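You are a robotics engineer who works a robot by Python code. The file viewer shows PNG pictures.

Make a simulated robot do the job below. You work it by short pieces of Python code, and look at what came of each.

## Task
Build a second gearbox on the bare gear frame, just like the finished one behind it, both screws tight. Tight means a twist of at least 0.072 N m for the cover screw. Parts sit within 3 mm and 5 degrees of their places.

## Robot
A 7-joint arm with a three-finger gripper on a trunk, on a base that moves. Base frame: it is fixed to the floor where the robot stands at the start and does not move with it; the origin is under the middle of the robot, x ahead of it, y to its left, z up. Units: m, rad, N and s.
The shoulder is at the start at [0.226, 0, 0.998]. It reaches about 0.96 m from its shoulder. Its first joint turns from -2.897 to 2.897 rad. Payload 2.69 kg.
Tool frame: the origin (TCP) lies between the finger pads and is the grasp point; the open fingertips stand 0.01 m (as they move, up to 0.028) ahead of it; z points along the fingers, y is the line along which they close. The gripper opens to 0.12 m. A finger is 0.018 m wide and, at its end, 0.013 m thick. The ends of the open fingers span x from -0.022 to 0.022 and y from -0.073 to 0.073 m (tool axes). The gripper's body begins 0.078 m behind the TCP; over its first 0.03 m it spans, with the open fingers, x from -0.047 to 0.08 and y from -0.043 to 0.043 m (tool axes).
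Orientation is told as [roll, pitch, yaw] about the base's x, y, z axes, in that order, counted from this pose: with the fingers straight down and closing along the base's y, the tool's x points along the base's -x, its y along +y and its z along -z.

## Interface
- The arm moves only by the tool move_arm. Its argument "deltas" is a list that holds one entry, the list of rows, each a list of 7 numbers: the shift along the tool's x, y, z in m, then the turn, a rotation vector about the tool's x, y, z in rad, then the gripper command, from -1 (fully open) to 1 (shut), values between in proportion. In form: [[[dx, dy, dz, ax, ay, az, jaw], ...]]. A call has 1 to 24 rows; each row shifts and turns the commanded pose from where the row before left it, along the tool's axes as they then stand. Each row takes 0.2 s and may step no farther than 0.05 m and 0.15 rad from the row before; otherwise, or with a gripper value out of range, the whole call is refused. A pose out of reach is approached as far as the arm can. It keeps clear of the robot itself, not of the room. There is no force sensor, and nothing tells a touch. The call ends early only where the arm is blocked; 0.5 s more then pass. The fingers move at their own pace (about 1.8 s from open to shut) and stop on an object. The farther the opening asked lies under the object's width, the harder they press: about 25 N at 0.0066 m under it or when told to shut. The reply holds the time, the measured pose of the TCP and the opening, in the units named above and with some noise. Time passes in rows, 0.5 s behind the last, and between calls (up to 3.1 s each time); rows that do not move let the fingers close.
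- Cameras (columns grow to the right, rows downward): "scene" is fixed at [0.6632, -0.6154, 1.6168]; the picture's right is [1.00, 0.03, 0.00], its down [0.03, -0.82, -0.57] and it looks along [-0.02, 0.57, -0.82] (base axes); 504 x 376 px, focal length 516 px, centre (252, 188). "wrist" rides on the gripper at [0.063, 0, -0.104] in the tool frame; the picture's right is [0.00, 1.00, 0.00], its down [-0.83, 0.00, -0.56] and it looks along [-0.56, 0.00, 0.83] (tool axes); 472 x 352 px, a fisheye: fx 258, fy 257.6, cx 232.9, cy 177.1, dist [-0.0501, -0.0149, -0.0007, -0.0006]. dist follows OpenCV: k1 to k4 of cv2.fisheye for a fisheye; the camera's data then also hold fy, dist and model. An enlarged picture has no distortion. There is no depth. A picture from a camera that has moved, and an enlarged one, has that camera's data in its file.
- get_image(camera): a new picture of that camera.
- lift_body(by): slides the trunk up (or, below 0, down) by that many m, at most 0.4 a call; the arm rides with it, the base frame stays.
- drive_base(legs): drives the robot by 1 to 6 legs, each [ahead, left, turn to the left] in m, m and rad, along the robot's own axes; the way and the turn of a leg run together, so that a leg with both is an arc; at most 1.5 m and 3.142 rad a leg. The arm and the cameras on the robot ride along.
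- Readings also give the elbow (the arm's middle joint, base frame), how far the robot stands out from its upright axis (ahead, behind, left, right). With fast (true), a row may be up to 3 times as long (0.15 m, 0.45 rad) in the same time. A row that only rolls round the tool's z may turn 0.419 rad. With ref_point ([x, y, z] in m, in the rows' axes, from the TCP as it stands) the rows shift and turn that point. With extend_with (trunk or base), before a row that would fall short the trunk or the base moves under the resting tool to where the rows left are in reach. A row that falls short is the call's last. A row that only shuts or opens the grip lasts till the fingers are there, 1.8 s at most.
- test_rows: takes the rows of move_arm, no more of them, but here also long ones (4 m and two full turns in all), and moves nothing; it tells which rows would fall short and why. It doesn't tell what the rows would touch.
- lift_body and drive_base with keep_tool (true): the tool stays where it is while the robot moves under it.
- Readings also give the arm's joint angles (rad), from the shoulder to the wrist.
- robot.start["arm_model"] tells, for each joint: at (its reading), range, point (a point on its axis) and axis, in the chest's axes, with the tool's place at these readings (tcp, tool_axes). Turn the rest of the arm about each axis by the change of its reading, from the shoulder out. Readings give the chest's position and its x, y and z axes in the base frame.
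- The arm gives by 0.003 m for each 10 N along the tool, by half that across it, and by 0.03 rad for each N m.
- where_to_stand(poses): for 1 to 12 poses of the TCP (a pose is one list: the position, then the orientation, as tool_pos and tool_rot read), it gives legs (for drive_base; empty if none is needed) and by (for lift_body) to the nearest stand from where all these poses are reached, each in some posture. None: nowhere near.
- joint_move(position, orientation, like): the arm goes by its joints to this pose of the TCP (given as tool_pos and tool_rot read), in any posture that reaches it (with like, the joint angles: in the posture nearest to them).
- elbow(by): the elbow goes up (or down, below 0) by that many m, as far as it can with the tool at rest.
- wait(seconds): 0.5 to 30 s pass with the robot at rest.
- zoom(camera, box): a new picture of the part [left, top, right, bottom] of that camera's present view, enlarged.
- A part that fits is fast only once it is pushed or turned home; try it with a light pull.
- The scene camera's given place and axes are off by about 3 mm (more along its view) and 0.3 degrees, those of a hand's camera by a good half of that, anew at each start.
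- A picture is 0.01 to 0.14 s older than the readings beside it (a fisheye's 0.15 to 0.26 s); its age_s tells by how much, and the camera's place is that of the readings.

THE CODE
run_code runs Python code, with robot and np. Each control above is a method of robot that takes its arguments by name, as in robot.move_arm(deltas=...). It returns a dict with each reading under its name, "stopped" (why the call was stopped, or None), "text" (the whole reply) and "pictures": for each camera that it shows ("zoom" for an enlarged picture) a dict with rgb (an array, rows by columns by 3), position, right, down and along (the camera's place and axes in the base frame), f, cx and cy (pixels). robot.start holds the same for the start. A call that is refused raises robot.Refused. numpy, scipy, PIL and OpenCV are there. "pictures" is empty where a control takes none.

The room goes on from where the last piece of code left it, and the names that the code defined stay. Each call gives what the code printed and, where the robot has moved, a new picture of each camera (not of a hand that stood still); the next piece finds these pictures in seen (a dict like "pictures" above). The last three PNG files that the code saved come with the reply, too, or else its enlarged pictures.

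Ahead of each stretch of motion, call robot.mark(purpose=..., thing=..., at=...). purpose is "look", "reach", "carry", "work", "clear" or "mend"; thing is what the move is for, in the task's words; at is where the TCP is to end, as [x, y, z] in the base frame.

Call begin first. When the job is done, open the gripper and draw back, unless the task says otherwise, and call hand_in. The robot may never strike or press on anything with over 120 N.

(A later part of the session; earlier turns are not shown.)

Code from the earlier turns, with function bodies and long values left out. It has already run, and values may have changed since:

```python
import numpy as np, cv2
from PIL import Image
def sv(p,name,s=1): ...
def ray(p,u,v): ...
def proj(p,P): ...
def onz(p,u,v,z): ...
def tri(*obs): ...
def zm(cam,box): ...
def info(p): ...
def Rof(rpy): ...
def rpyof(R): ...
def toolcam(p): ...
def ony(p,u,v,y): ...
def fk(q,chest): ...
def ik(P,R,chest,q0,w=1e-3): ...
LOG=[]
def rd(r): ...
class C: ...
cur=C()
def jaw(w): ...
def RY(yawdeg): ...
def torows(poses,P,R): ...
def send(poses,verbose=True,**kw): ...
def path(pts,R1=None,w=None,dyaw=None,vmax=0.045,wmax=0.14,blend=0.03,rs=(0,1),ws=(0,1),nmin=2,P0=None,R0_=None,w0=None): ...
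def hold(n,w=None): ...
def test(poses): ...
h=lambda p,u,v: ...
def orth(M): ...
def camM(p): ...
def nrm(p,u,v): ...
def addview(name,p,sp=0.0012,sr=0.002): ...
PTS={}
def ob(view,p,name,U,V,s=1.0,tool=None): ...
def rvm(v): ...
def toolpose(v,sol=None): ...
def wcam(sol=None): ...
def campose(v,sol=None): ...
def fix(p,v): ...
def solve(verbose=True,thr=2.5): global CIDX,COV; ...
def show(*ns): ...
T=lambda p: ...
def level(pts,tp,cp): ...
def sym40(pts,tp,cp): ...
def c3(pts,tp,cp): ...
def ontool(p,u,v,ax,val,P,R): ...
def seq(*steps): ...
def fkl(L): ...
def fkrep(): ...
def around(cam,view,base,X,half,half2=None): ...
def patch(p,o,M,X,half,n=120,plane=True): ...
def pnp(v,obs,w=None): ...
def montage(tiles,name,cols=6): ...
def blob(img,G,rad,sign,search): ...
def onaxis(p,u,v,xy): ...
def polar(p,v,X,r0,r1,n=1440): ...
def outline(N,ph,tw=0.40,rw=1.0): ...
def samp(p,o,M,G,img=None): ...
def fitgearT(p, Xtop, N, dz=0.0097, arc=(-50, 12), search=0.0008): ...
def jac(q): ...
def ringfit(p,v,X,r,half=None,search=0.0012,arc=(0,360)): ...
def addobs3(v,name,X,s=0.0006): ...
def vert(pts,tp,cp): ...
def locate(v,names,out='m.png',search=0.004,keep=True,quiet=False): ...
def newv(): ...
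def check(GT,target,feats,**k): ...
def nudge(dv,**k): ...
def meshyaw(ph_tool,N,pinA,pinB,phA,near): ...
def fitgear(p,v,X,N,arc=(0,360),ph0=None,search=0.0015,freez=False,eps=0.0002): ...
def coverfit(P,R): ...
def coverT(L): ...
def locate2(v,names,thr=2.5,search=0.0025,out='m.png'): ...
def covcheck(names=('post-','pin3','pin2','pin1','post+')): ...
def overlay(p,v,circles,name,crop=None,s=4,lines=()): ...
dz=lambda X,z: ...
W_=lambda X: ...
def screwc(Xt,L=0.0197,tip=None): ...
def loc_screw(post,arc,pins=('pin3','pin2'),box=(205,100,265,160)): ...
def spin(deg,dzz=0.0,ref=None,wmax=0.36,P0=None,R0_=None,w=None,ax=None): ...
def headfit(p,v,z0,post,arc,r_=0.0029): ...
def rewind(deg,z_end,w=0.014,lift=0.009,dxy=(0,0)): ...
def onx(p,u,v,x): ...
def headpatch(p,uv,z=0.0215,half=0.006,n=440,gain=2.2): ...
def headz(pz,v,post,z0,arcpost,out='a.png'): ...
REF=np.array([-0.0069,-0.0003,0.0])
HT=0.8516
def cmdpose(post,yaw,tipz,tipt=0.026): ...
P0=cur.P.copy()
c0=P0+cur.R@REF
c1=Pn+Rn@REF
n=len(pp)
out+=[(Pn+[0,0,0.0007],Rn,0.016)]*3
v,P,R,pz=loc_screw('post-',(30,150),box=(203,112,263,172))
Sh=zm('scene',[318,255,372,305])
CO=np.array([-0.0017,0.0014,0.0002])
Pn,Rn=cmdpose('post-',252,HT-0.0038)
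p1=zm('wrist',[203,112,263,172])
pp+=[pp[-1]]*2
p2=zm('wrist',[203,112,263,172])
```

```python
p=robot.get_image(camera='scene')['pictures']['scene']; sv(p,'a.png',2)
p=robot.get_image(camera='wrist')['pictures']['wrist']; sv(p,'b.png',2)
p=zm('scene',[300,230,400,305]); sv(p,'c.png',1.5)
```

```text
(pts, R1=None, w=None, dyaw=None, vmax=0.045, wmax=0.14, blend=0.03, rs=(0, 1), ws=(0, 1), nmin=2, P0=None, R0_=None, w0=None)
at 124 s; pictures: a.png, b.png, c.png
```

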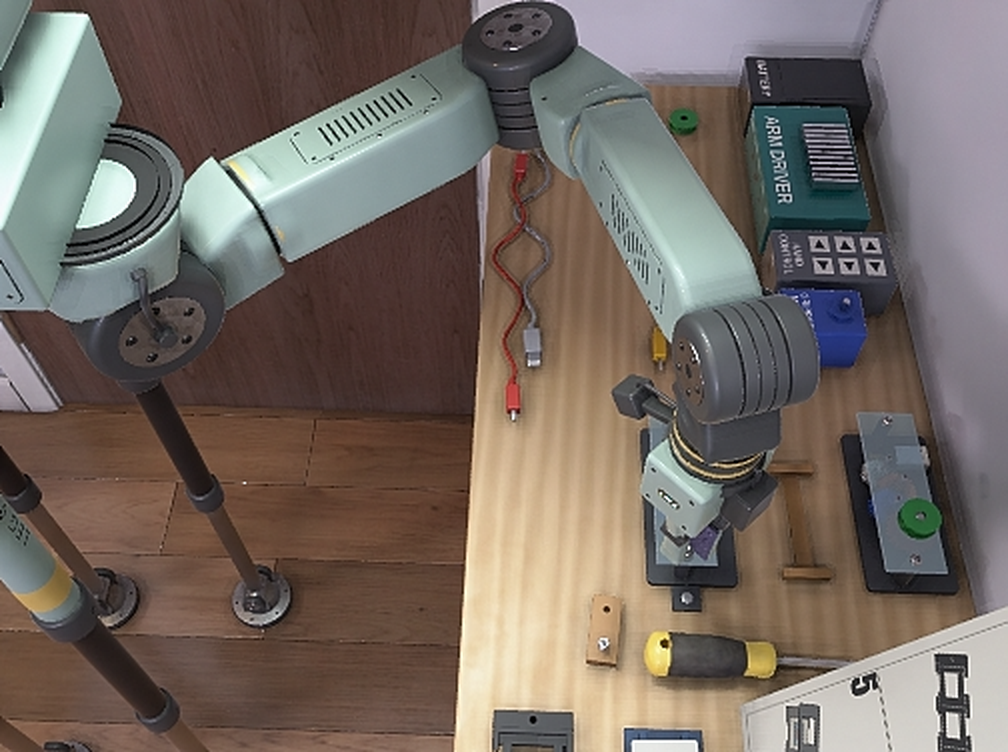

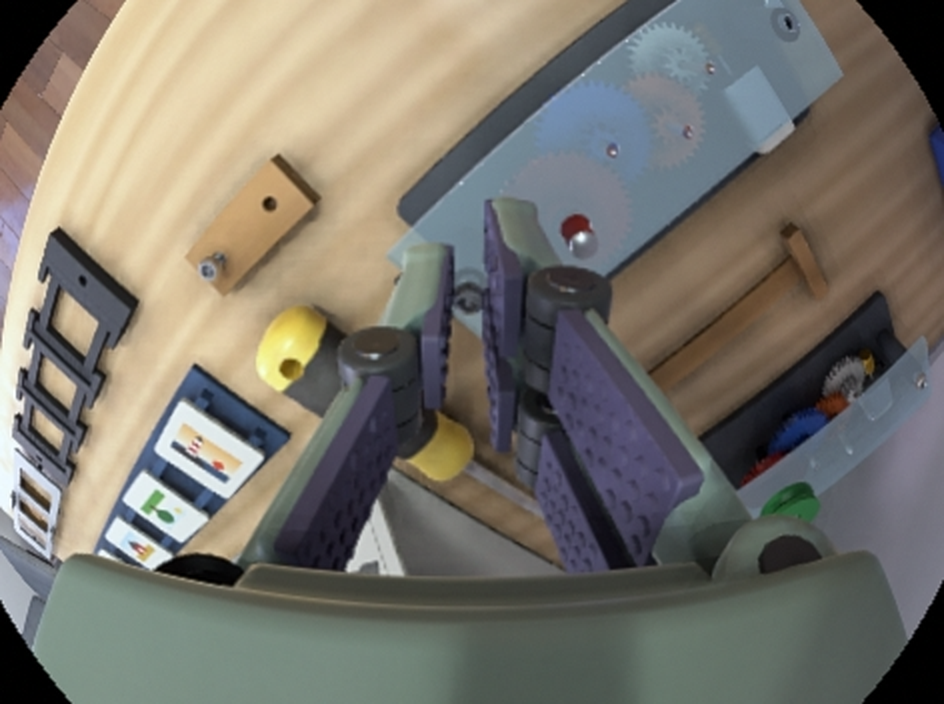

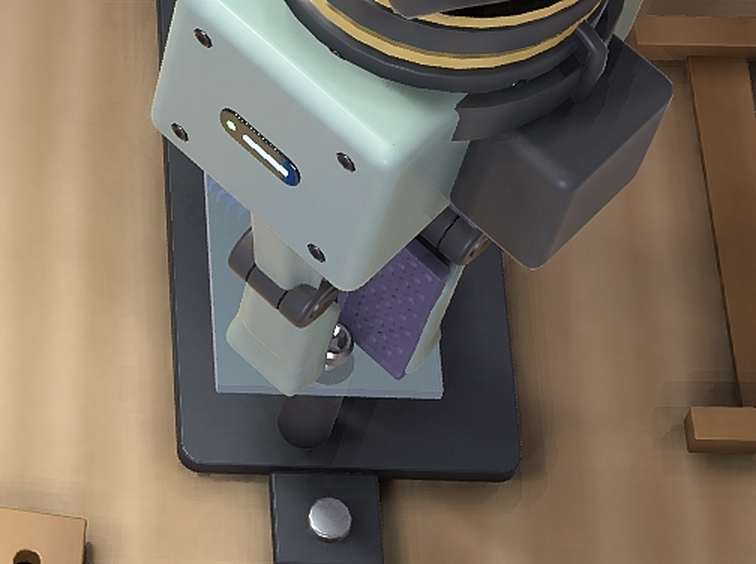

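```python
HT=0.8509
def rewind(post,yaw_from,yaw_to,tipz,wclose=0.0055):
    P1,R1=cmdpose(post,yaw_to,tipz)
    s=[(cur.P+[0,0,0.0015],cur.R,0.016)]*2
    sp=spin(yaw_to-yaw_from,0,P0=s[-1][0],R0_=cur.R,w=0.016)
    dP=P1+[0,0,0.0010]-sp[-1][0]; n=len(sp)
    sp=[(P+dP*(i+1)/n,R,w) for i,(P,R,w) in enumerate(sp)]
    return s+sp+[(P1+[0,0,0.0005],R1,0.016),(P1,R1,wclose),(P1,R1,wclose)]
robot.mark(purpose='work',thing='cover screw 1',at=[0.7943,-0.2542,0.873])
s=rewind('post-',-45,252,HT-0.0038); print(len(s))
r=send(s,fast=True)
pz0=zm('wrist',[203,112,263,172]); sv(pz0,'a.png',1.5)
```

```text
21
t 128.8 cmd [ 0.7985 -0.2491  0.8729] err mm [-1.3  2.7  3.8] rot err [ 0.     -0.0032 -0.002 ] open 0.0057 q [-0.703, 1.902, 1.503, 1.909, 1.239, 1.522, -2.461] elbow [0.6358, 0.0759, 1.1196] chest [0.2547, -0.1179, 0.9984]
at 129 s; pictures: scene, wrist, a.png
```

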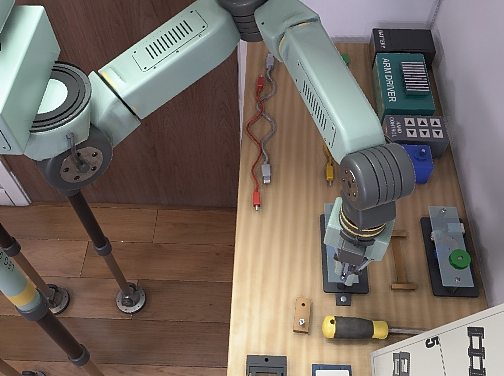

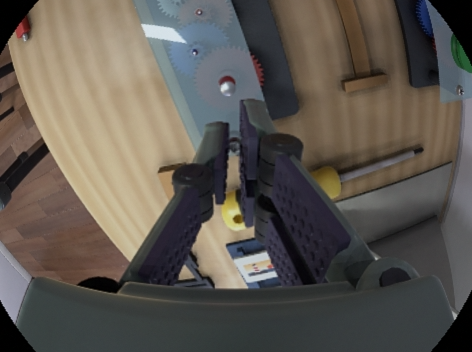

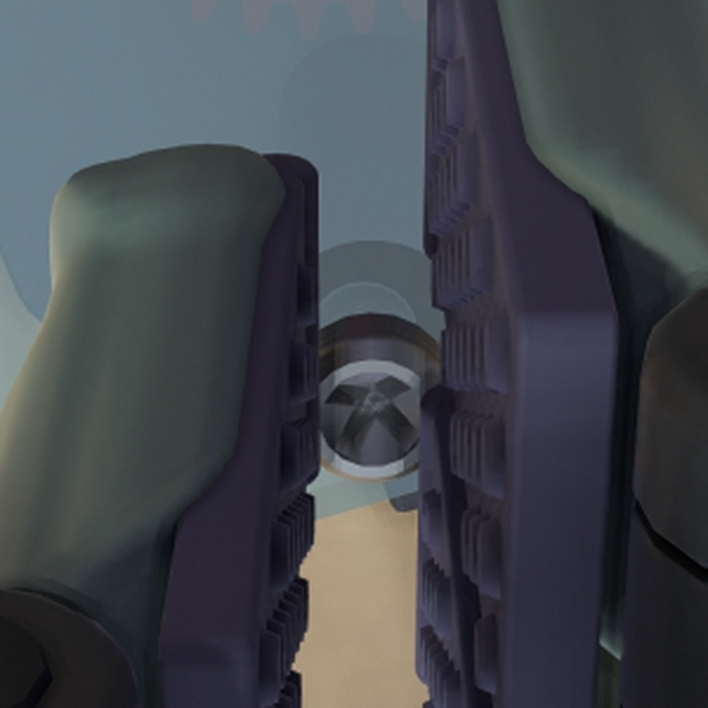

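```python
fkrep()
for L in LOG[-6:]:
    p,R=fkl(L); print(L.get('t'),p,L['cmdP'],((p-L['cmdP'])*1e3).round(1))
print(LOG[-1].keys())
p=zm('scene',[318,255,372,305]); sv(p,'b.png',1.5)
v,P,R,pz=loc_screw('post-',None,pins=('pin3','pin2','pin1'))
```

```text
fk [ 0.7965 -0.2479  0.877 ] fk-cmd [-1.9  1.2  4.1] [-0.0004 -0.0033 -0.0005]
112.7 [ 0.7932 -0.2536  0.8725] [ 0.7947 -0.256   0.8754] [-1.4  2.4 -2.9]
114.9 [ 0.7934 -0.2534  0.8836] [ 0.7947 -0.256   0.8824] [-1.3  2.5  1.2]
119.0 [ 0.7968 -0.2459  0.8734] [ 0.7984 -0.2487  0.8741] [-1.5  2.9 -0.7]
120.0 [ 0.7967 -0.2478  0.8731] [ 0.7985 -0.2491  0.8736] [-1.8  1.4 -0.5]
124.3 [ 0.7903 -0.248   0.8731] [ 0.7914 -0.2505  0.8729] [-1.1  2.5  0.2]
128.8 [ 0.7965 -0.2479  0.877 ] [ 0.7985 -0.2491  0.8729] [-1.9  1.2  4.1]
dict_keys(['stopped', 'text', 't', 'tool_pos', 'tool_rot', 'opening', 'joint angles', 'elbow', "joints allow a turn about the tool's z of", 'trunk travel left (down, up)', 'robot x, y, heading', 'stands out', 'chest position', 'chest axes', 'cmdP', 'cmdR'])
v55 [0.  0.5 0.4] [ 0.7961 -0.2484  0.8776] [ 0.0043  0.0018 -1.8816] minus cmd [-2.39  0.69  4.69]
at 129 s; pictures: b.png, m.png
```

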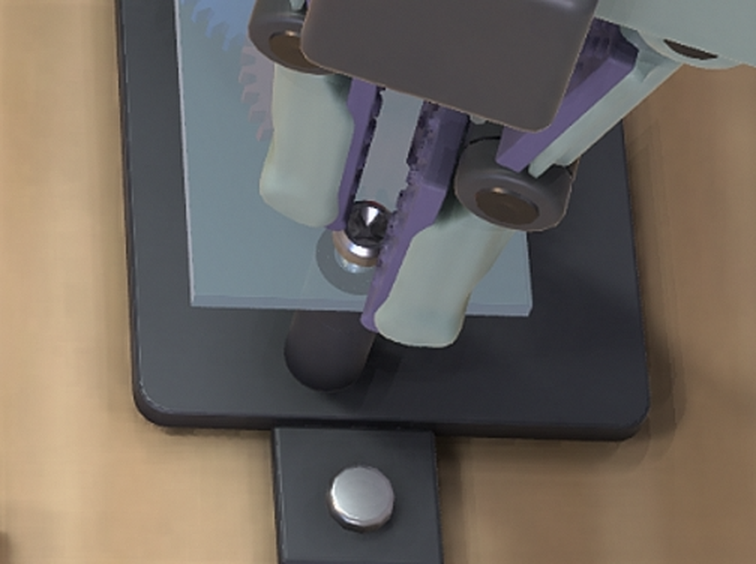

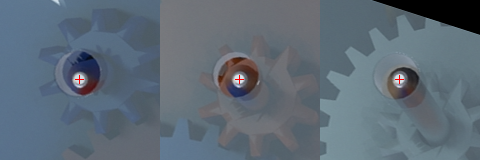

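```python
robot.mark(purpose='mend',thing='cover screw 1',at=[0.7943,-0.2542,0.873])
r=send([(cur.P,cur.R,0.016)]*2); fkrep()
v,P,R,pz=loc_screw('post-',(200,340),pins=('pin3','pin2'))
print('head in tool',R.T@(np.r_[PTS['post-'][:2],0.8509]-P))
z=headz(pz,v,'post-',0.8509,(200,340))
```

```text
t 130.2 cmd [ 0.7985 -0.2491  0.8729] err mm [-2.8  2.   1.5] rot err [ 0.0003 -0.0022 -0.001 ] open 0.0161 q [-0.702, 1.901, 1.508, 1.909, 1.241, 1.518, -2.463] elbow [0.6365, 0.0771, 1.1182] chest [0.2549, -0.118, 0.9983]
fk [ 0.797  -0.2482  0.8746] fk-cmd [-1.4  1.   1.7] [-0.0003 -0.0025  0.0018]
v56 [0.2 0.2 0.3] [ 0.7961 -0.2487  0.8758] [ 0.0004  0.0014 -1.8813] minus cmd [-2.4   0.44  2.87]
head in tool [-0.0058  0.      0.0249]
post ring shift [ 0.15 -0.03  0.  ] 0.6 head top z 0.85127 lateral 0.13 0.99
at 130 s; pictures: scene, wrist, m.png, a.png
```

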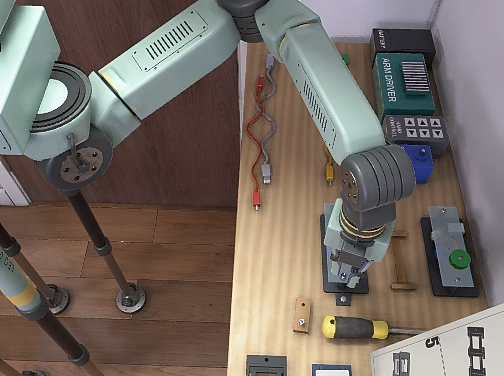

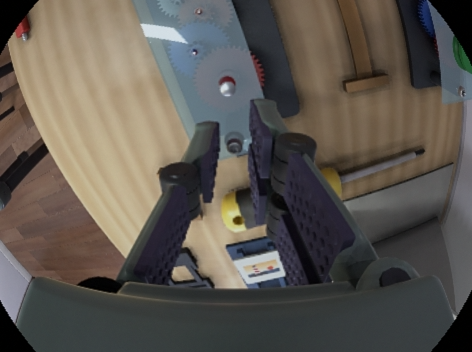

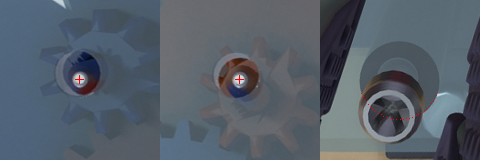

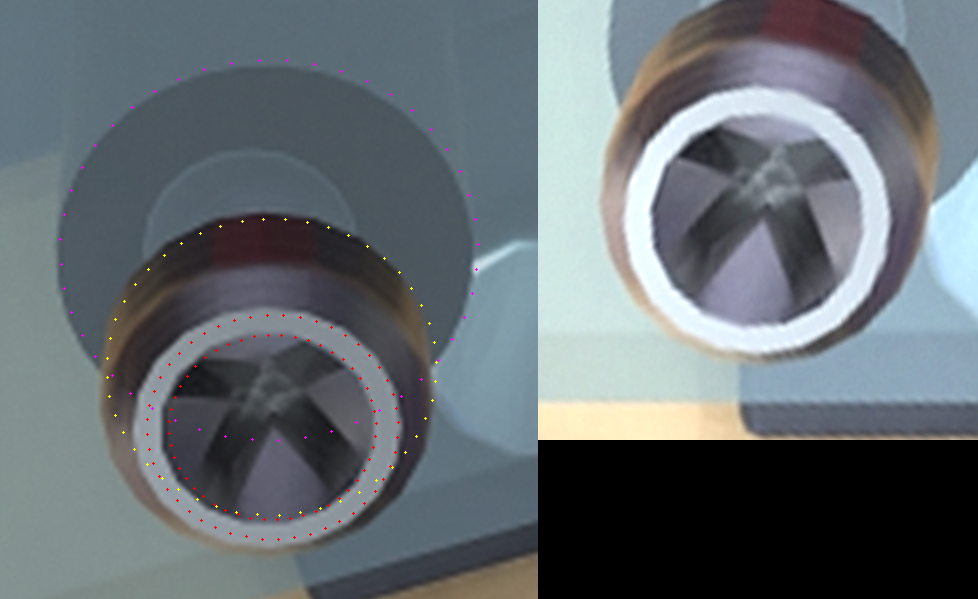

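```python
z=headz(pz,v,'post-',0.8509,(-10,160))
robot.mark(purpose='work',thing='cover screw 1',at=[0.7943,-0.2542,0.873])
r=nudge([0.0004,0,-0.0010]); fkrep()
v,P,R,pz=loc_screw('post-',(-10,160),pins=('pin3','pin2'))
print('head in tool',R.T@(np.r_[PTS['post-'][:2],0.8509]-P))
z=headz(pz,v,'post-',0.8509,(-10,160))
```

```text
post ring shift [-0.03 -0.16  0.  ] 0.93 head top z 0.85093 lateral 0.01 0.99
t 131.1 cmd [ 0.7989 -0.2491  0.8719] err mm [-1.3  1.3  2.1] rot err [ 0.0003 -0.0022 -0.001 ] open 0.0161 q [-0.702, 1.899, 1.511, 1.911, 1.243, 1.517, -2.463] elbow [0.6355, 0.0765, 1.1182] chest [0.2549, -0.118, 0.9983]
fk [ 0.7966 -0.2478  0.8728] fk-cmd [-2.3  1.3  0.9] [ 0.0009 -0.001   0.0008]
v57 [0.7 0.6 0.2] [ 0.7961 -0.2486  0.8735] [ 0.0006 -0.0003 -1.8801] minus cmd [-2.75  0.55  1.6 ]
head in tool [-0.0059  0.      0.0226]
post ring shift [ 0.02 -0.03  0.  ] 0.95 head top z 0.85086 lateral 0.01 1.0
at 131 s; pictures: scene, wrist, m.png, a.png
```

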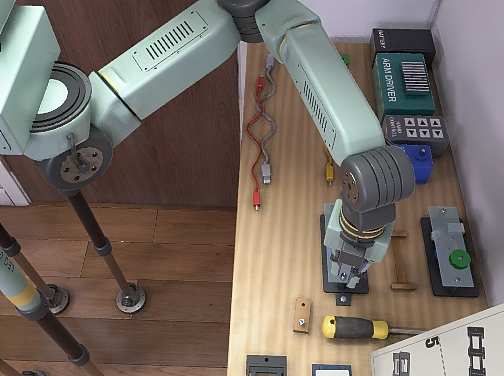

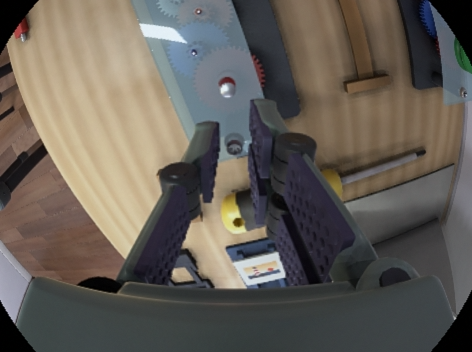

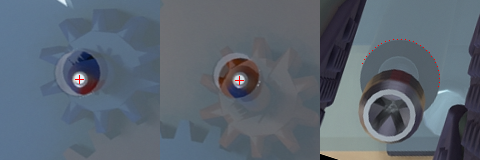

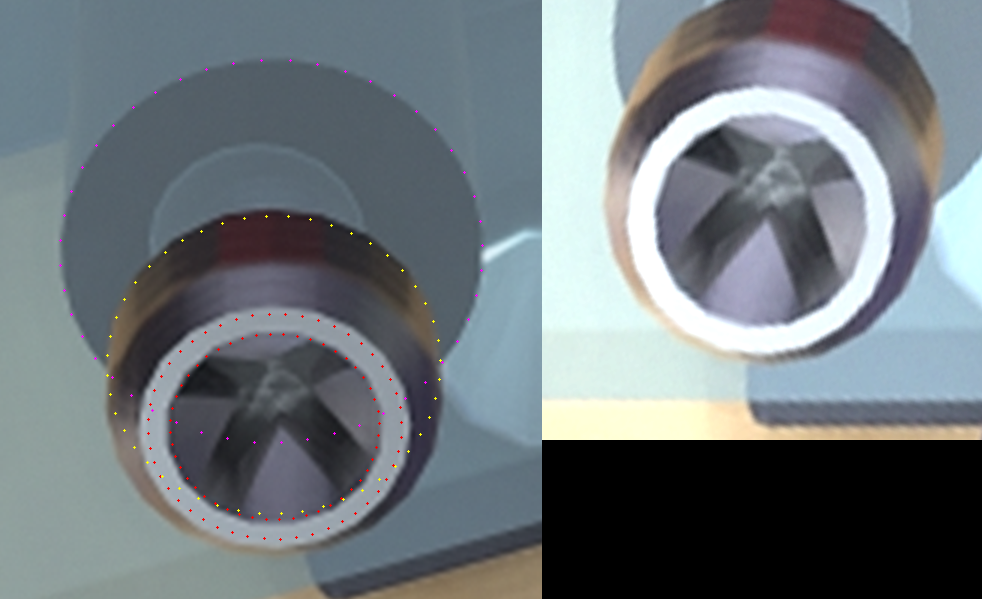

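```python
P1=cur.P+[0,0,-0.0009]
r=send([(P1,cur.R,0.016),(P1,cur.R,0.016),(P1,cur.R,0.0055),(P1,cur.R,0.0055)]); fkrep()
assert 0.0078<r['opening']<0.0098
pz0=zm('wrist',[203,112,263,172]); sv(pz0,'a.png',1)
s=spin(-297,-0.0006); r=send(s+[s[-1]],fast=True); fkrep()
pz1=zm('wrist',[203,112,263,172]); sv(pz1,'b.png',1)
```

```text
t 132.4 cmd [ 0.7989 -0.2491  0.871 ] err mm [-2.2  1.5  0.7] rot err [-0.0025 -0.0044 -0.001 ] open 0.009 q [-0.703, 1.897, 1.511, 1.915, 1.246, 1.511, -2.464] elbow [0.6316, 0.0779, 1.1168] chest [0.2549, -0.1182, 0.9983]
fk [ 0.7963 -0.2492  0.8718] fk-cmd [-2.6 -0.1  0.8] [-0.0036 -0.0038 -0.0012]
t 136.1 cmd [ 0.7918 -0.2505  0.8704] err mm [-1.7  1.3  1.3] rot err [-0.005  -0.0035 -0.0056] open 0.009 q [-0.679, 1.681, 1.36, 1.936, 1.395, 1.723, 2.655] elbow [0.6565, 0.0848, 1.0429] chest [0.2551, -0.1182, 0.9982]
fk [ 0.7904 -0.2492  0.8716] fk-cmd [-1.4  1.3  1.2] [-0.0018 -0.0047 -0.0058]
at 136 s; pictures: scene, wrist, a.png, b.png
```

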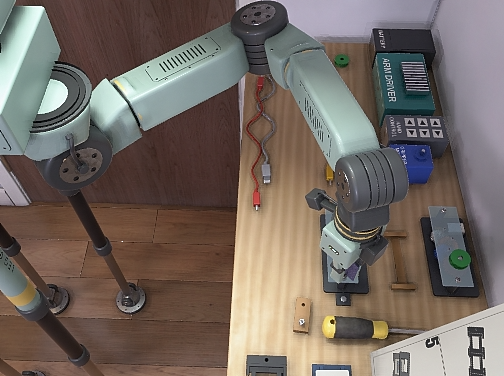

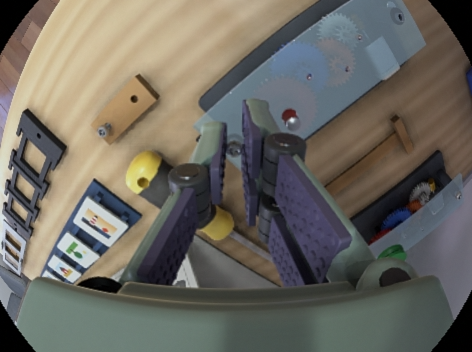

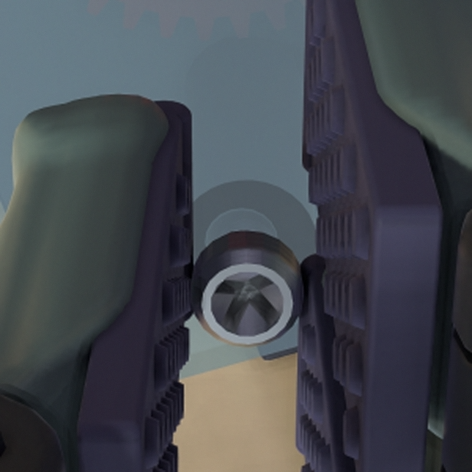

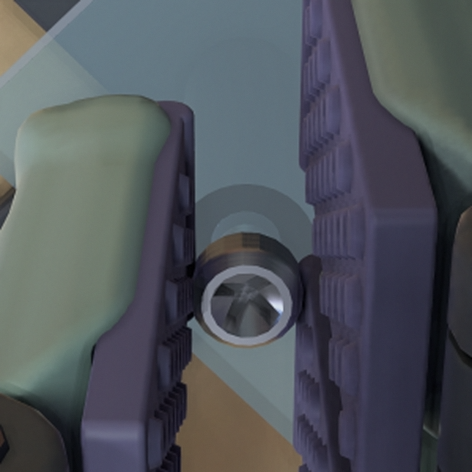

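```python
def rewind(post,yaw_from,yaw_to,zc,lift=0.0015,wopen=0.016):
    P1,R1=cmdpose(post,yaw_to,0); P1[2]=zc
    s=[(cur.P,cur.R,wopen),(cur.P+[0,0,lift],cur.R,wopen)]
    sp=spin(yaw_to-yaw_from,0,P0=s[-1][0],R0_=cur.R,w=wopen)
    dP=P1+[0,0,0.0010]-sp[-1][0]; n=len(sp)
    sp=[(P+dP*(i+1)/n,R,w) for i,(P,R,w) in enumerate(sp)]
    return s+sp+[(P1+[0,0,0.0005],R1,wopen),(P1,R1,wopen)]
def cycle(post,y0,y1,zc,ht,wc=0.0055,dzz=-0.0005,yend=None,tag=''):
    r=send(rewind(post,y0,y1,zc),fast=True,verbose=False); p,R=fkl(LOG[-1]); hd=R.T@(np.r_[PTS[post][:2],ht]-p)
    print('before grip: fk z',p[2].round(4),'head in tool',(hd*1e3).round(1))
    if r['stopped'] or hd[2]>0.0226 or not -0.0095<hd[0]<-0.0042: print('check'); return False
    r=send([(cur.P,cur.R,wc)],verbose=False); print('open',r['opening'])
    if not 0.0072<r['opening']<0.0098: return False
    a=zm('wrist',[218,135,250,167])
    s=spin((y0 if yend is None else yend)-y1,dzz); r=send(s+[s[-1]],fast=True); fkrep()
    b=zm('wrist',[218,135,250,167])
    W=Image.new('RGB',(a['rgb'].shape[1]*2,a['rgb'].shape[0])); W.paste(Image.fromarray(a['rgb']),(0,0)); W.paste(Image.fromarray(b['rgb']),(a['rgb'].shape[1],0)); W.save(f'cyc{tag}.png')
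    return not r['stopped']
robot.mark(purpose='work',thing='cover screw 1',at=[0.7943,-0.2542,0.871])
HT=0.8502
ok=cycle('post-',-45,252,0.8706,HT,tag='1')
if ok: HT-=0.00066
```

```text
before grip: fk z 0.8734 head in tool [-6.8  0.7 23.2]
check
at 140 s; pictures: scene, wrist
```

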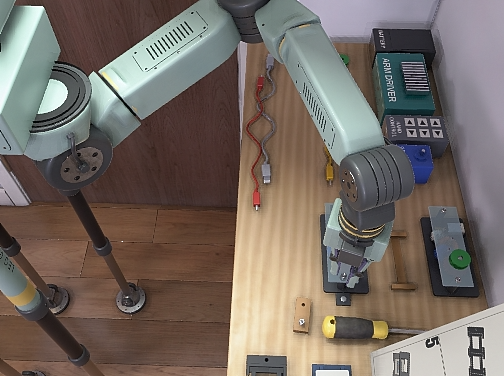

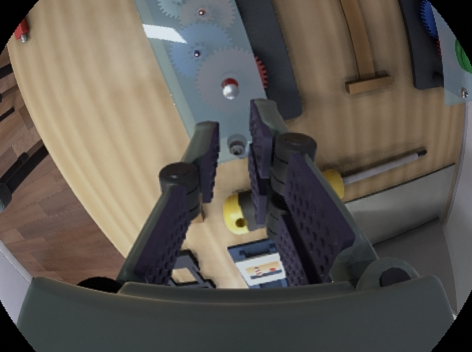

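```python
def stroke(post,deg,ht,wc=0.0055,dzz=-0.0005,tag='',wmax=0.36):
    p,R=fkl(LOG[-1]); hd=R.T@(np.r_[PTS[post][:2],ht]-p)
    print('before grip: fk z',p[2].round(4),'cmd',cur.P[2].round(4),'head in tool',(hd*1e3).round(1))
    if hd[2]>0.0224 or not -0.0095<hd[0]<-0.0042: print('check'); return False
    r=send([(cur.P,cur.R,wc)],verbose=False); print('open',r['opening']); fkrep()
    if not 0.0070<r['opening']<0.0098: return False
    a=zm('wrist',[218,135,250,167])
    s=spin(deg,dzz,wmax=wmax); r=send(s+[s[-1]],fast=True); fkrep()
    b=zm('wrist',[218,135,250,167])
    W=Image.new('RGB',(a['rgb'].shape[1]*2,a['rgb'].shape[0])); W.paste(Image.fromarray(a['rgb']),(0,0)); W.paste(Image.fromarray(b['rgb']),(a['rgb'].shape[1],0)); W.save(f'cyc{tag}.png')
    return not r['stopped']
P1=cur.P+[0,0,-0.0008]
r=send([(P1,cur.R,0.016)]*2); fkrep()
ok=stroke('post-',-297,HT,dzz=0.0)
if ok: HT-=0.00066
```

```text
t 140.9 cmd [ 0.7985 -0.2491  0.8698] err mm [-4.3  1.5  2. ] rot err [ 0.0019 -0.0006 -0.001 ] open 0.0162 q [-0.703, 1.892, 1.506, 1.918, 1.248, 1.52, -2.468] elbow [0.6359, 0.0784, 1.1149] chest [0.2549, -0.1181, 0.9983]
fk [ 0.7946 -0.2487  0.8721] fk-cmd [-3.8  0.4  2.3] [-0.0007 -0.0013 -0.0017]
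before grip: fk z 0.8721 cmd 0.8698 head in tool [-5.3  1.4 21.9]
open 0.0091
fk [ 0.7964 -0.2485  0.8716] fk-cmd [-2.1  0.7  1.8] [-0.0022 -0.0032  0.0018]
t 145.6 cmd [ 0.7914 -0.2505  0.8698] err mm [-0.8  1.1  2.6] rot err [-0.0035 -0.0035 -0.0036] open 0.0091 q [-0.677, 1.679, 1.36, 1.934, 1.395, 1.724, 2.653] elbow [0.655, 0.0799, 1.0449] chest [0.255, -0.1181, 0.9985]
fk [ 0.7904 -0.2497  0.8716] fk-cmd [-1.   0.8  1.8] [-0.0026 -0.0028 -0.0037]
at 146 s; pictures: scene, wrist, cyc.png
```

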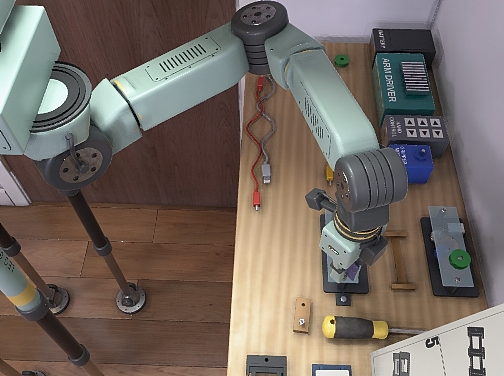

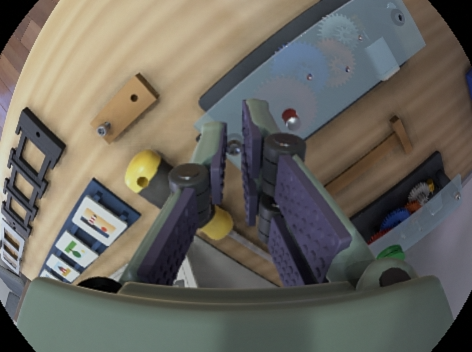

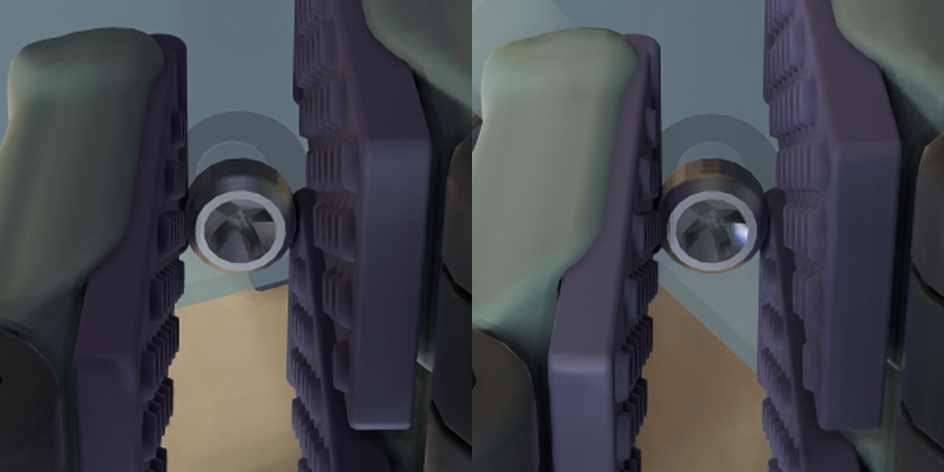

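```python
v,P,R,pz=loc_screw('post-',None,pins=('pin3','pin2','pin1'),box=(203,112,263,172))
z=headz(pz,v,'post-',0.8496,(100,170))
p=zm('scene',[322,255,362,290]); sv(p,'b.png',1.8)
```

```text
v58 [2.4 0.4 2.4] [ 0.7893 -0.2502  0.8723] [-0.0009 -0.005  -0.7596] minus cmd [-2.06  0.25  2.54]
post ring shift [-0.81 -0.19  0.  ] 0.9 head top z 0.84972 lateral 0.03 0.98
at 146 s; pictures: m.png, a.png, b.png
```

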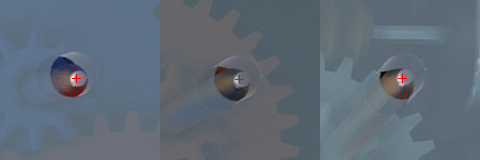

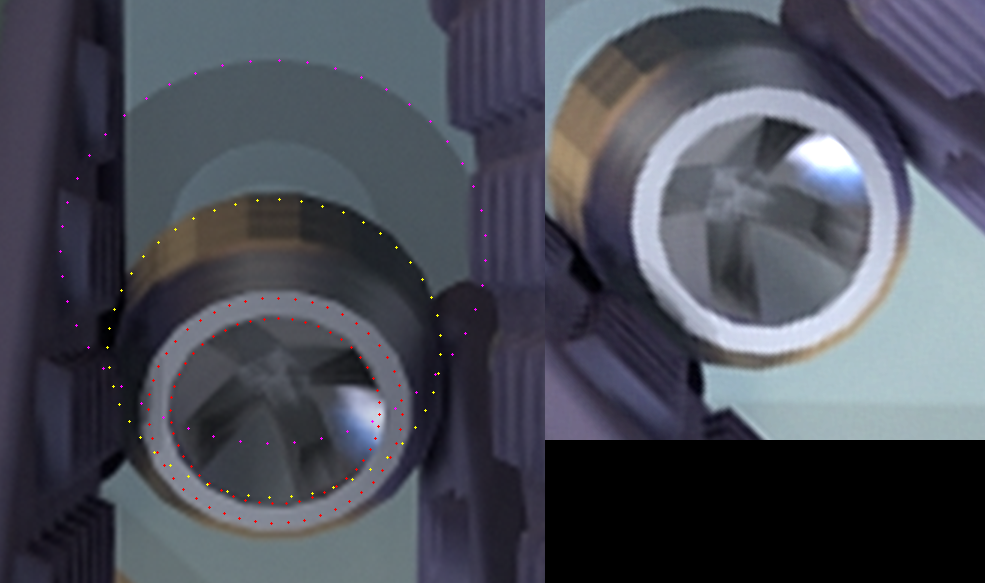

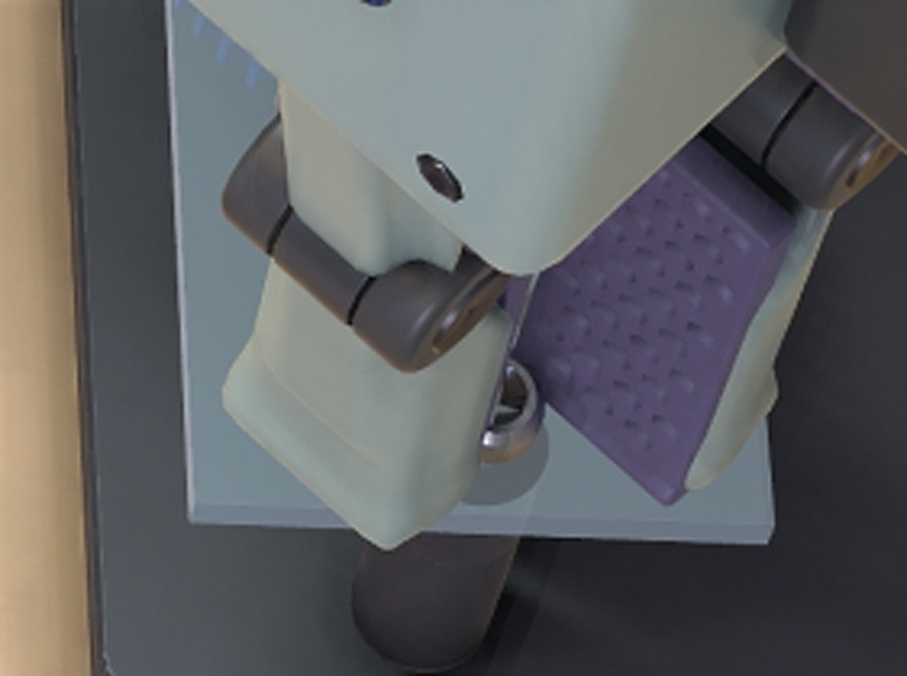

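```python
HT=0.8496
def rewind(post,yaw_from,yaw_to,zc,lift=0.0010,wopen=0.016,off=(0,0)):
    P1,R1=cmdpose(post,yaw_to,0); P1[2]=zc; P1[:2]+=off
    s=[(cur.P+[0,0,lift*0.5],cur.R,wopen),(cur.P+[0,0,lift],cur.R,wopen)]
    sp=spin(yaw_to-yaw_from,0,P0=s[-1][0],R0_=cur.R,w=wopen)
    dP=P1+[0,0,0.0014]-sp[-1][0]; n=len(sp)
    sp=[(P+dP*(i+1)/n,R,w) for i,(P,R,w) in enumerate(sp)]
    return s+sp+[(P1+[0,0,0.0007],R1,wopen),(P1,R1,wopen),(P1,R1,wopen)]
robot.mark(purpose='work',thing='cover screw 1',at=[0.7943,-0.2542,0.871])
r=send(rewind('post-',-45,252,0.8688),fast=True); fkrep()
ok=stroke('post-',-297,HT,dzz=0.0003)
if ok: HT-=0.00066
```

```text
t 150.1 cmd [ 0.7985 -0.2491  0.8688] err mm [-1.7  1.5  3.6] rot err [-0.0035 -0.001  -0.002 ] open 0.0161 q [-0.703, 1.888, 1.504, 1.913, 1.25, 1.524, -2.464] elbow [0.6371, 0.0788, 1.1119] chest [0.2548, -0.1181, 0.9981]
fk [ 0.7961 -0.2481  0.8722] fk-cmd [-2.4  1.1  3.4] [-0.0017 -0.0008 -0.0016]
before grip: fk z 0.8722 cmd 0.8688 head in tool [-6.3  0.2 22.6]
check
at 150 s; pictures: scene, wrist
```

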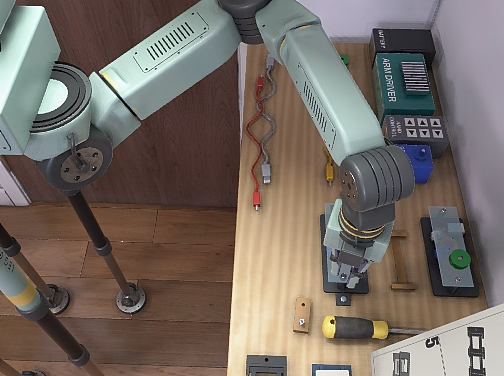

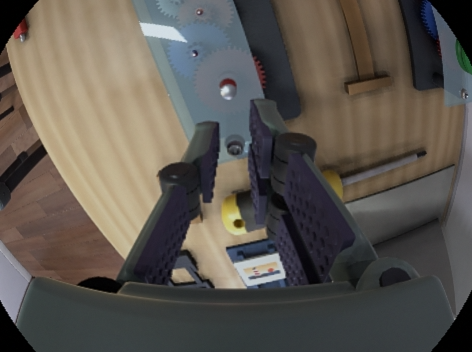

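```python
v,P,R,pz=loc_screw('post-',(-10,160),pins=('pin3','pin2'))
print('head in tool',R.T@(np.r_[PTS['post-'][:2],HT]-P))
z=headz(pz,v,'post-',HT,(-10,160))
p=zm('scene',[322,255,362,290]); sv(p,'b.png',1.8)
```

```text
v59 [0.5 0.4 0.5] [ 0.7958 -0.2479  0.8723] [ 0.003  -0.0023 -1.8815] minus cmd [-2.64  1.2   3.55]
head in tool [-0.0064  0.0004  0.0228]
post ring shift [-0.07 -0.03  0.  ] 0.95 head top z 0.84959 lateral 0.01 1.0
at 150 s; pictures: m.png, a.png, b.png
```

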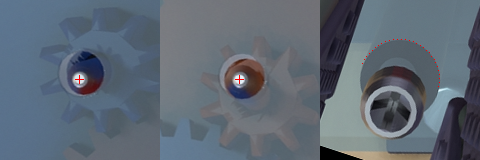

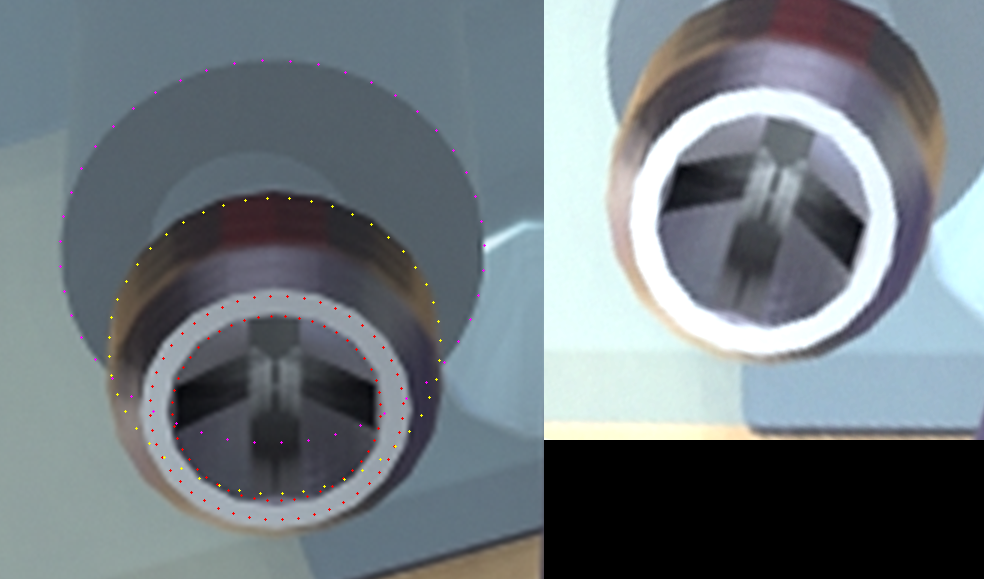

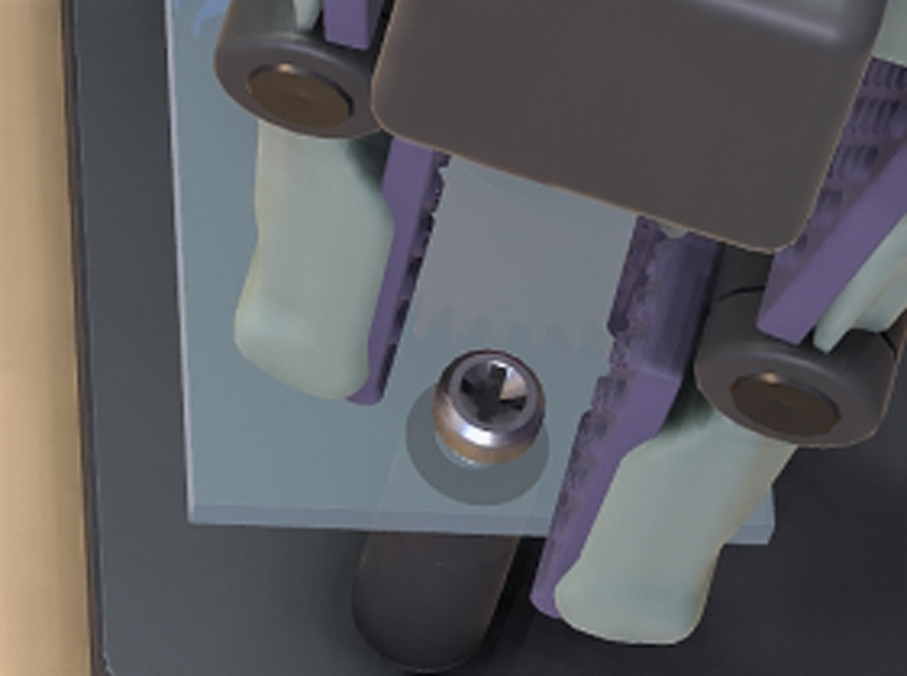

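```python
def stroke(post,deg,ht,wc=0.0055,zg=0.8700,zs=0.8706,tag='',wmax=0.36,hmax=0.0245):
    p,R=fkl(LOG[-1]); hd=R.T@(np.r_[PTS[post][:2],ht]-p)
    print('before grip: fk z',p[2].round(4),'cmd',cur.P[2].round(4),'head in tool',(hd*1e3).round(1))
    if hd[2]>hmax or not -0.0095<hd[0]<-0.0042: print('check'); return False
    P1=np.r_[cur.P[:2],zg]
    r=send(([(P1,cur.R,wc)] if abs(zg-cur.P[2])>1e-5 else [])+[(P1,cur.R,wc)],verbose=False); print('open',r['opening']); fkrep()
    a=zm('wrist',[218,135,250,167]); sv(a,f'cyc{tag}.png')
    if not 0.0070<r['opening']<0.0098: return False
    s=spin(deg,0,wmax=wmax); s=[(np.r_[P[:2],zg+(zs-zg)*min(1,(i+1)/2)],R,w) for i,(P,R,w) in enumerate(s)]
    r=send(s+[s[-1]],fast=True); fkrep()
    b=zm('wrist',[218,135,250,167])
    W=Image.new('RGB',(a['rgb'].shape[1]*2,a['rgb'].shape[0])); W.paste(Image.fromarray(a['rgb']),(0,0)); W.paste(Image.fromarray(b['rgb']),(a['rgb'].shape[1],0)); W.save(f'cyc{tag}.png')
    return not r['stopped']
ok=stroke('post-',-297,HT)
if ok: HT-=0.00066
```

```text
before grip: fk z 0.8722 cmd 0.8688 head in tool [-6.3  0.2 22.6]
open 0.0088
fk [ 0.7965 -0.248   0.872 ] fk-cmd [-2.   1.2  2. ] [-0.0012 -0.0014 -0.0017]
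t 154.8 cmd [ 0.7914 -0.2505  0.8706] err mm [-1.2  1.6  2.1] rot err [ 0.0007 -0.005  -0.0026] open 0.0088 q [-0.674, 1.681, 1.346, 1.93, 1.391, 1.74, 2.649] elbow [0.6541, 0.0764, 1.0424] chest [0.2548, -0.1178, 0.994]
fk [ 0.7901 -0.2489  0.8729] fk-cmd [-1.3  1.6  2.3] [ 0.0011 -0.004  -0.0011]
at 155 s; pictures: scene, wrist, cyc.png
```

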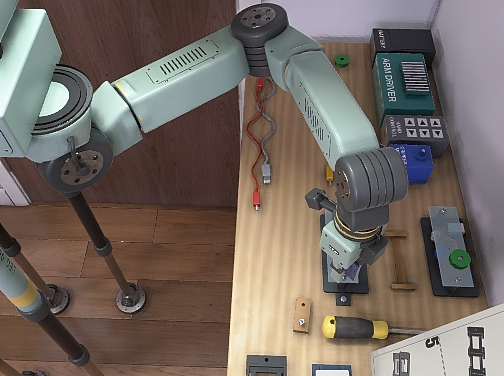

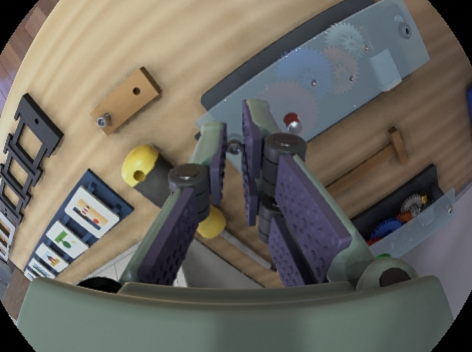

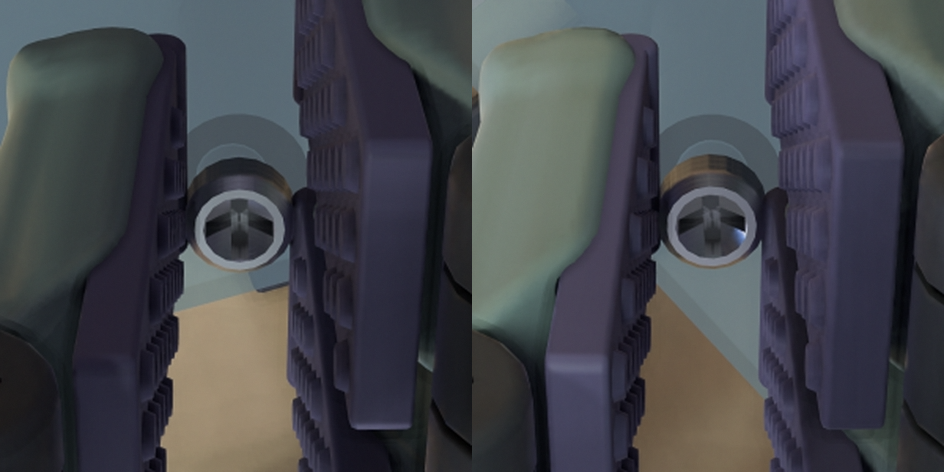

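```python
robot.mark(purpose='work',thing='cover screw 1',at=[0.7943,-0.2542,0.871])
r=send(rewind('post-',-45,252,0.8702,lift=0.002),fast=True); fkrep()
v,P,R,pz=loc_screw('post-',(-10,160),pins=('pin3','pin2'))
print('head in tool',R.T@(np.r_[PTS['post-'][:2],HT]-P))
z=headz(pz,v,'post-',HT,(-10,160))
p=zm('scene',[322,255,362,290]); sv(p,'b.png',1.8)
```

```text
t 159.9 cmd [ 0.7985 -0.2491  0.8702] err mm [-2.1  2.   2.3] rot err [-0.0006 -0.0019 -0.    ] open 0.0163 q [-0.703, 1.899, 1.501, 1.911, 1.241, 1.524, -2.464] elbow [0.6345, 0.079, 1.1147] chest [0.2557, -0.1168, 0.993]
fk [ 0.7968 -0.2471  0.8712] fk-cmd [-1.6  2.   1. ] [-0.0005 -0.0028 -0.0003]
v60 [0.4 0.2 0.2] [ 0.7953 -0.2492  0.8735] [ 0.0023  0.0004 -1.8808] minus cmd [-3.15 -0.07  3.33]
head in tool [-0.0051  0.0005  0.0246]
post ring shift [-0.02  0.02  0.  ] 0.94 head top z 0.8489 lateral 0.02 1.0
at 160 s; pictures: scene, wrist, m.png, a.png, b.png
```

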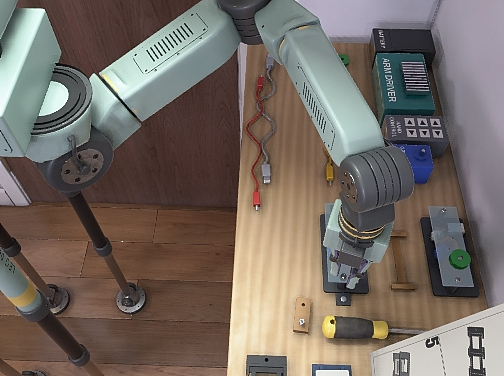

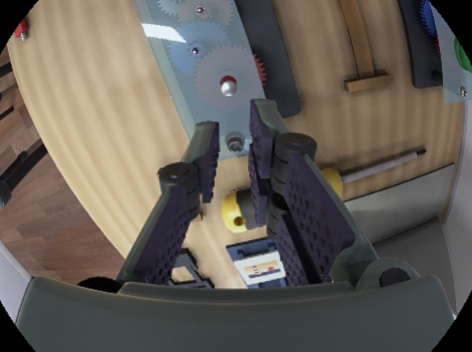

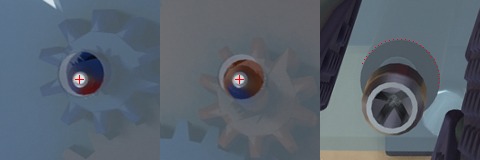

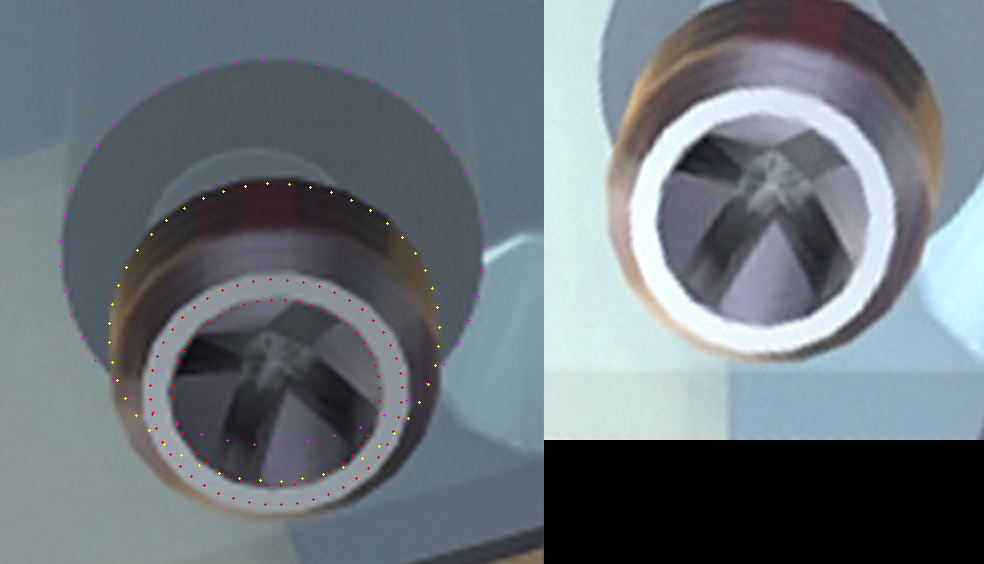

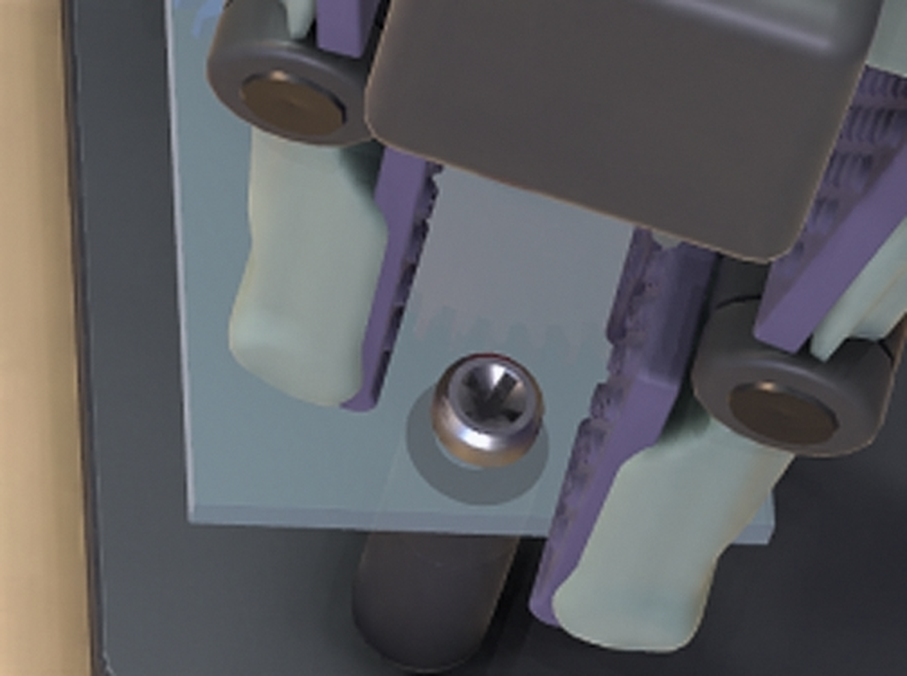

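```python
HT=0.8489
P1=np.r_[cur.P[:2]+[0.0005,0.0011],0.8694]
r=send([(P1,cur.R,0.016)]*2); fkrep()
ok=stroke('post-',-297,HT,zg=0.8694,zs=0.8702)
```

```text
t 160.4 cmd [ 0.799  -0.248   0.8694] err mm [-3.2  1.7  2.8] rot err [-0.0006 -0.0019 -0.    ] open 0.0163 q [-0.707, 1.899, 1.501, 1.913, 1.241, 1.524, -2.463] elbow [0.6351, 0.0791, 1.113] chest [0.2557, -0.1168, 0.993]
fk [ 0.7967 -0.2455  0.8709] fk-cmd [-2.3  2.5  1.5] [ 0.0001 -0.0025  0.0008]
before grip: fk z 0.8709 cmd 0.8694 head in tool [-9.   0.4 22. ]
open 0.0086
fk [ 0.7973 -0.2466  0.8707] fk-cmd [-1.7  1.4  1.3] [-0.0028  0.0006  0.0006]
t 164.8 cmd [ 0.7919 -0.2494  0.8702] err mm [-2.2  0.9  1.7] rot err [ 0.0014  0.0014 -0.0016] open 0.0086 q [-0.67, 1.672, 1.344, 1.927, 1.393, 1.751, 2.648] elbow [0.6555, 0.0801, 1.0399] chest [0.2559, -0.1167, 0.9926]
fk [ 0.7906 -0.2476  0.8702] fk-cmd [-1.3  1.8  0. ] [ 0.0041  0.0032 -0.0009]
at 165 s; pictures: scene, wrist, cyc.png
```

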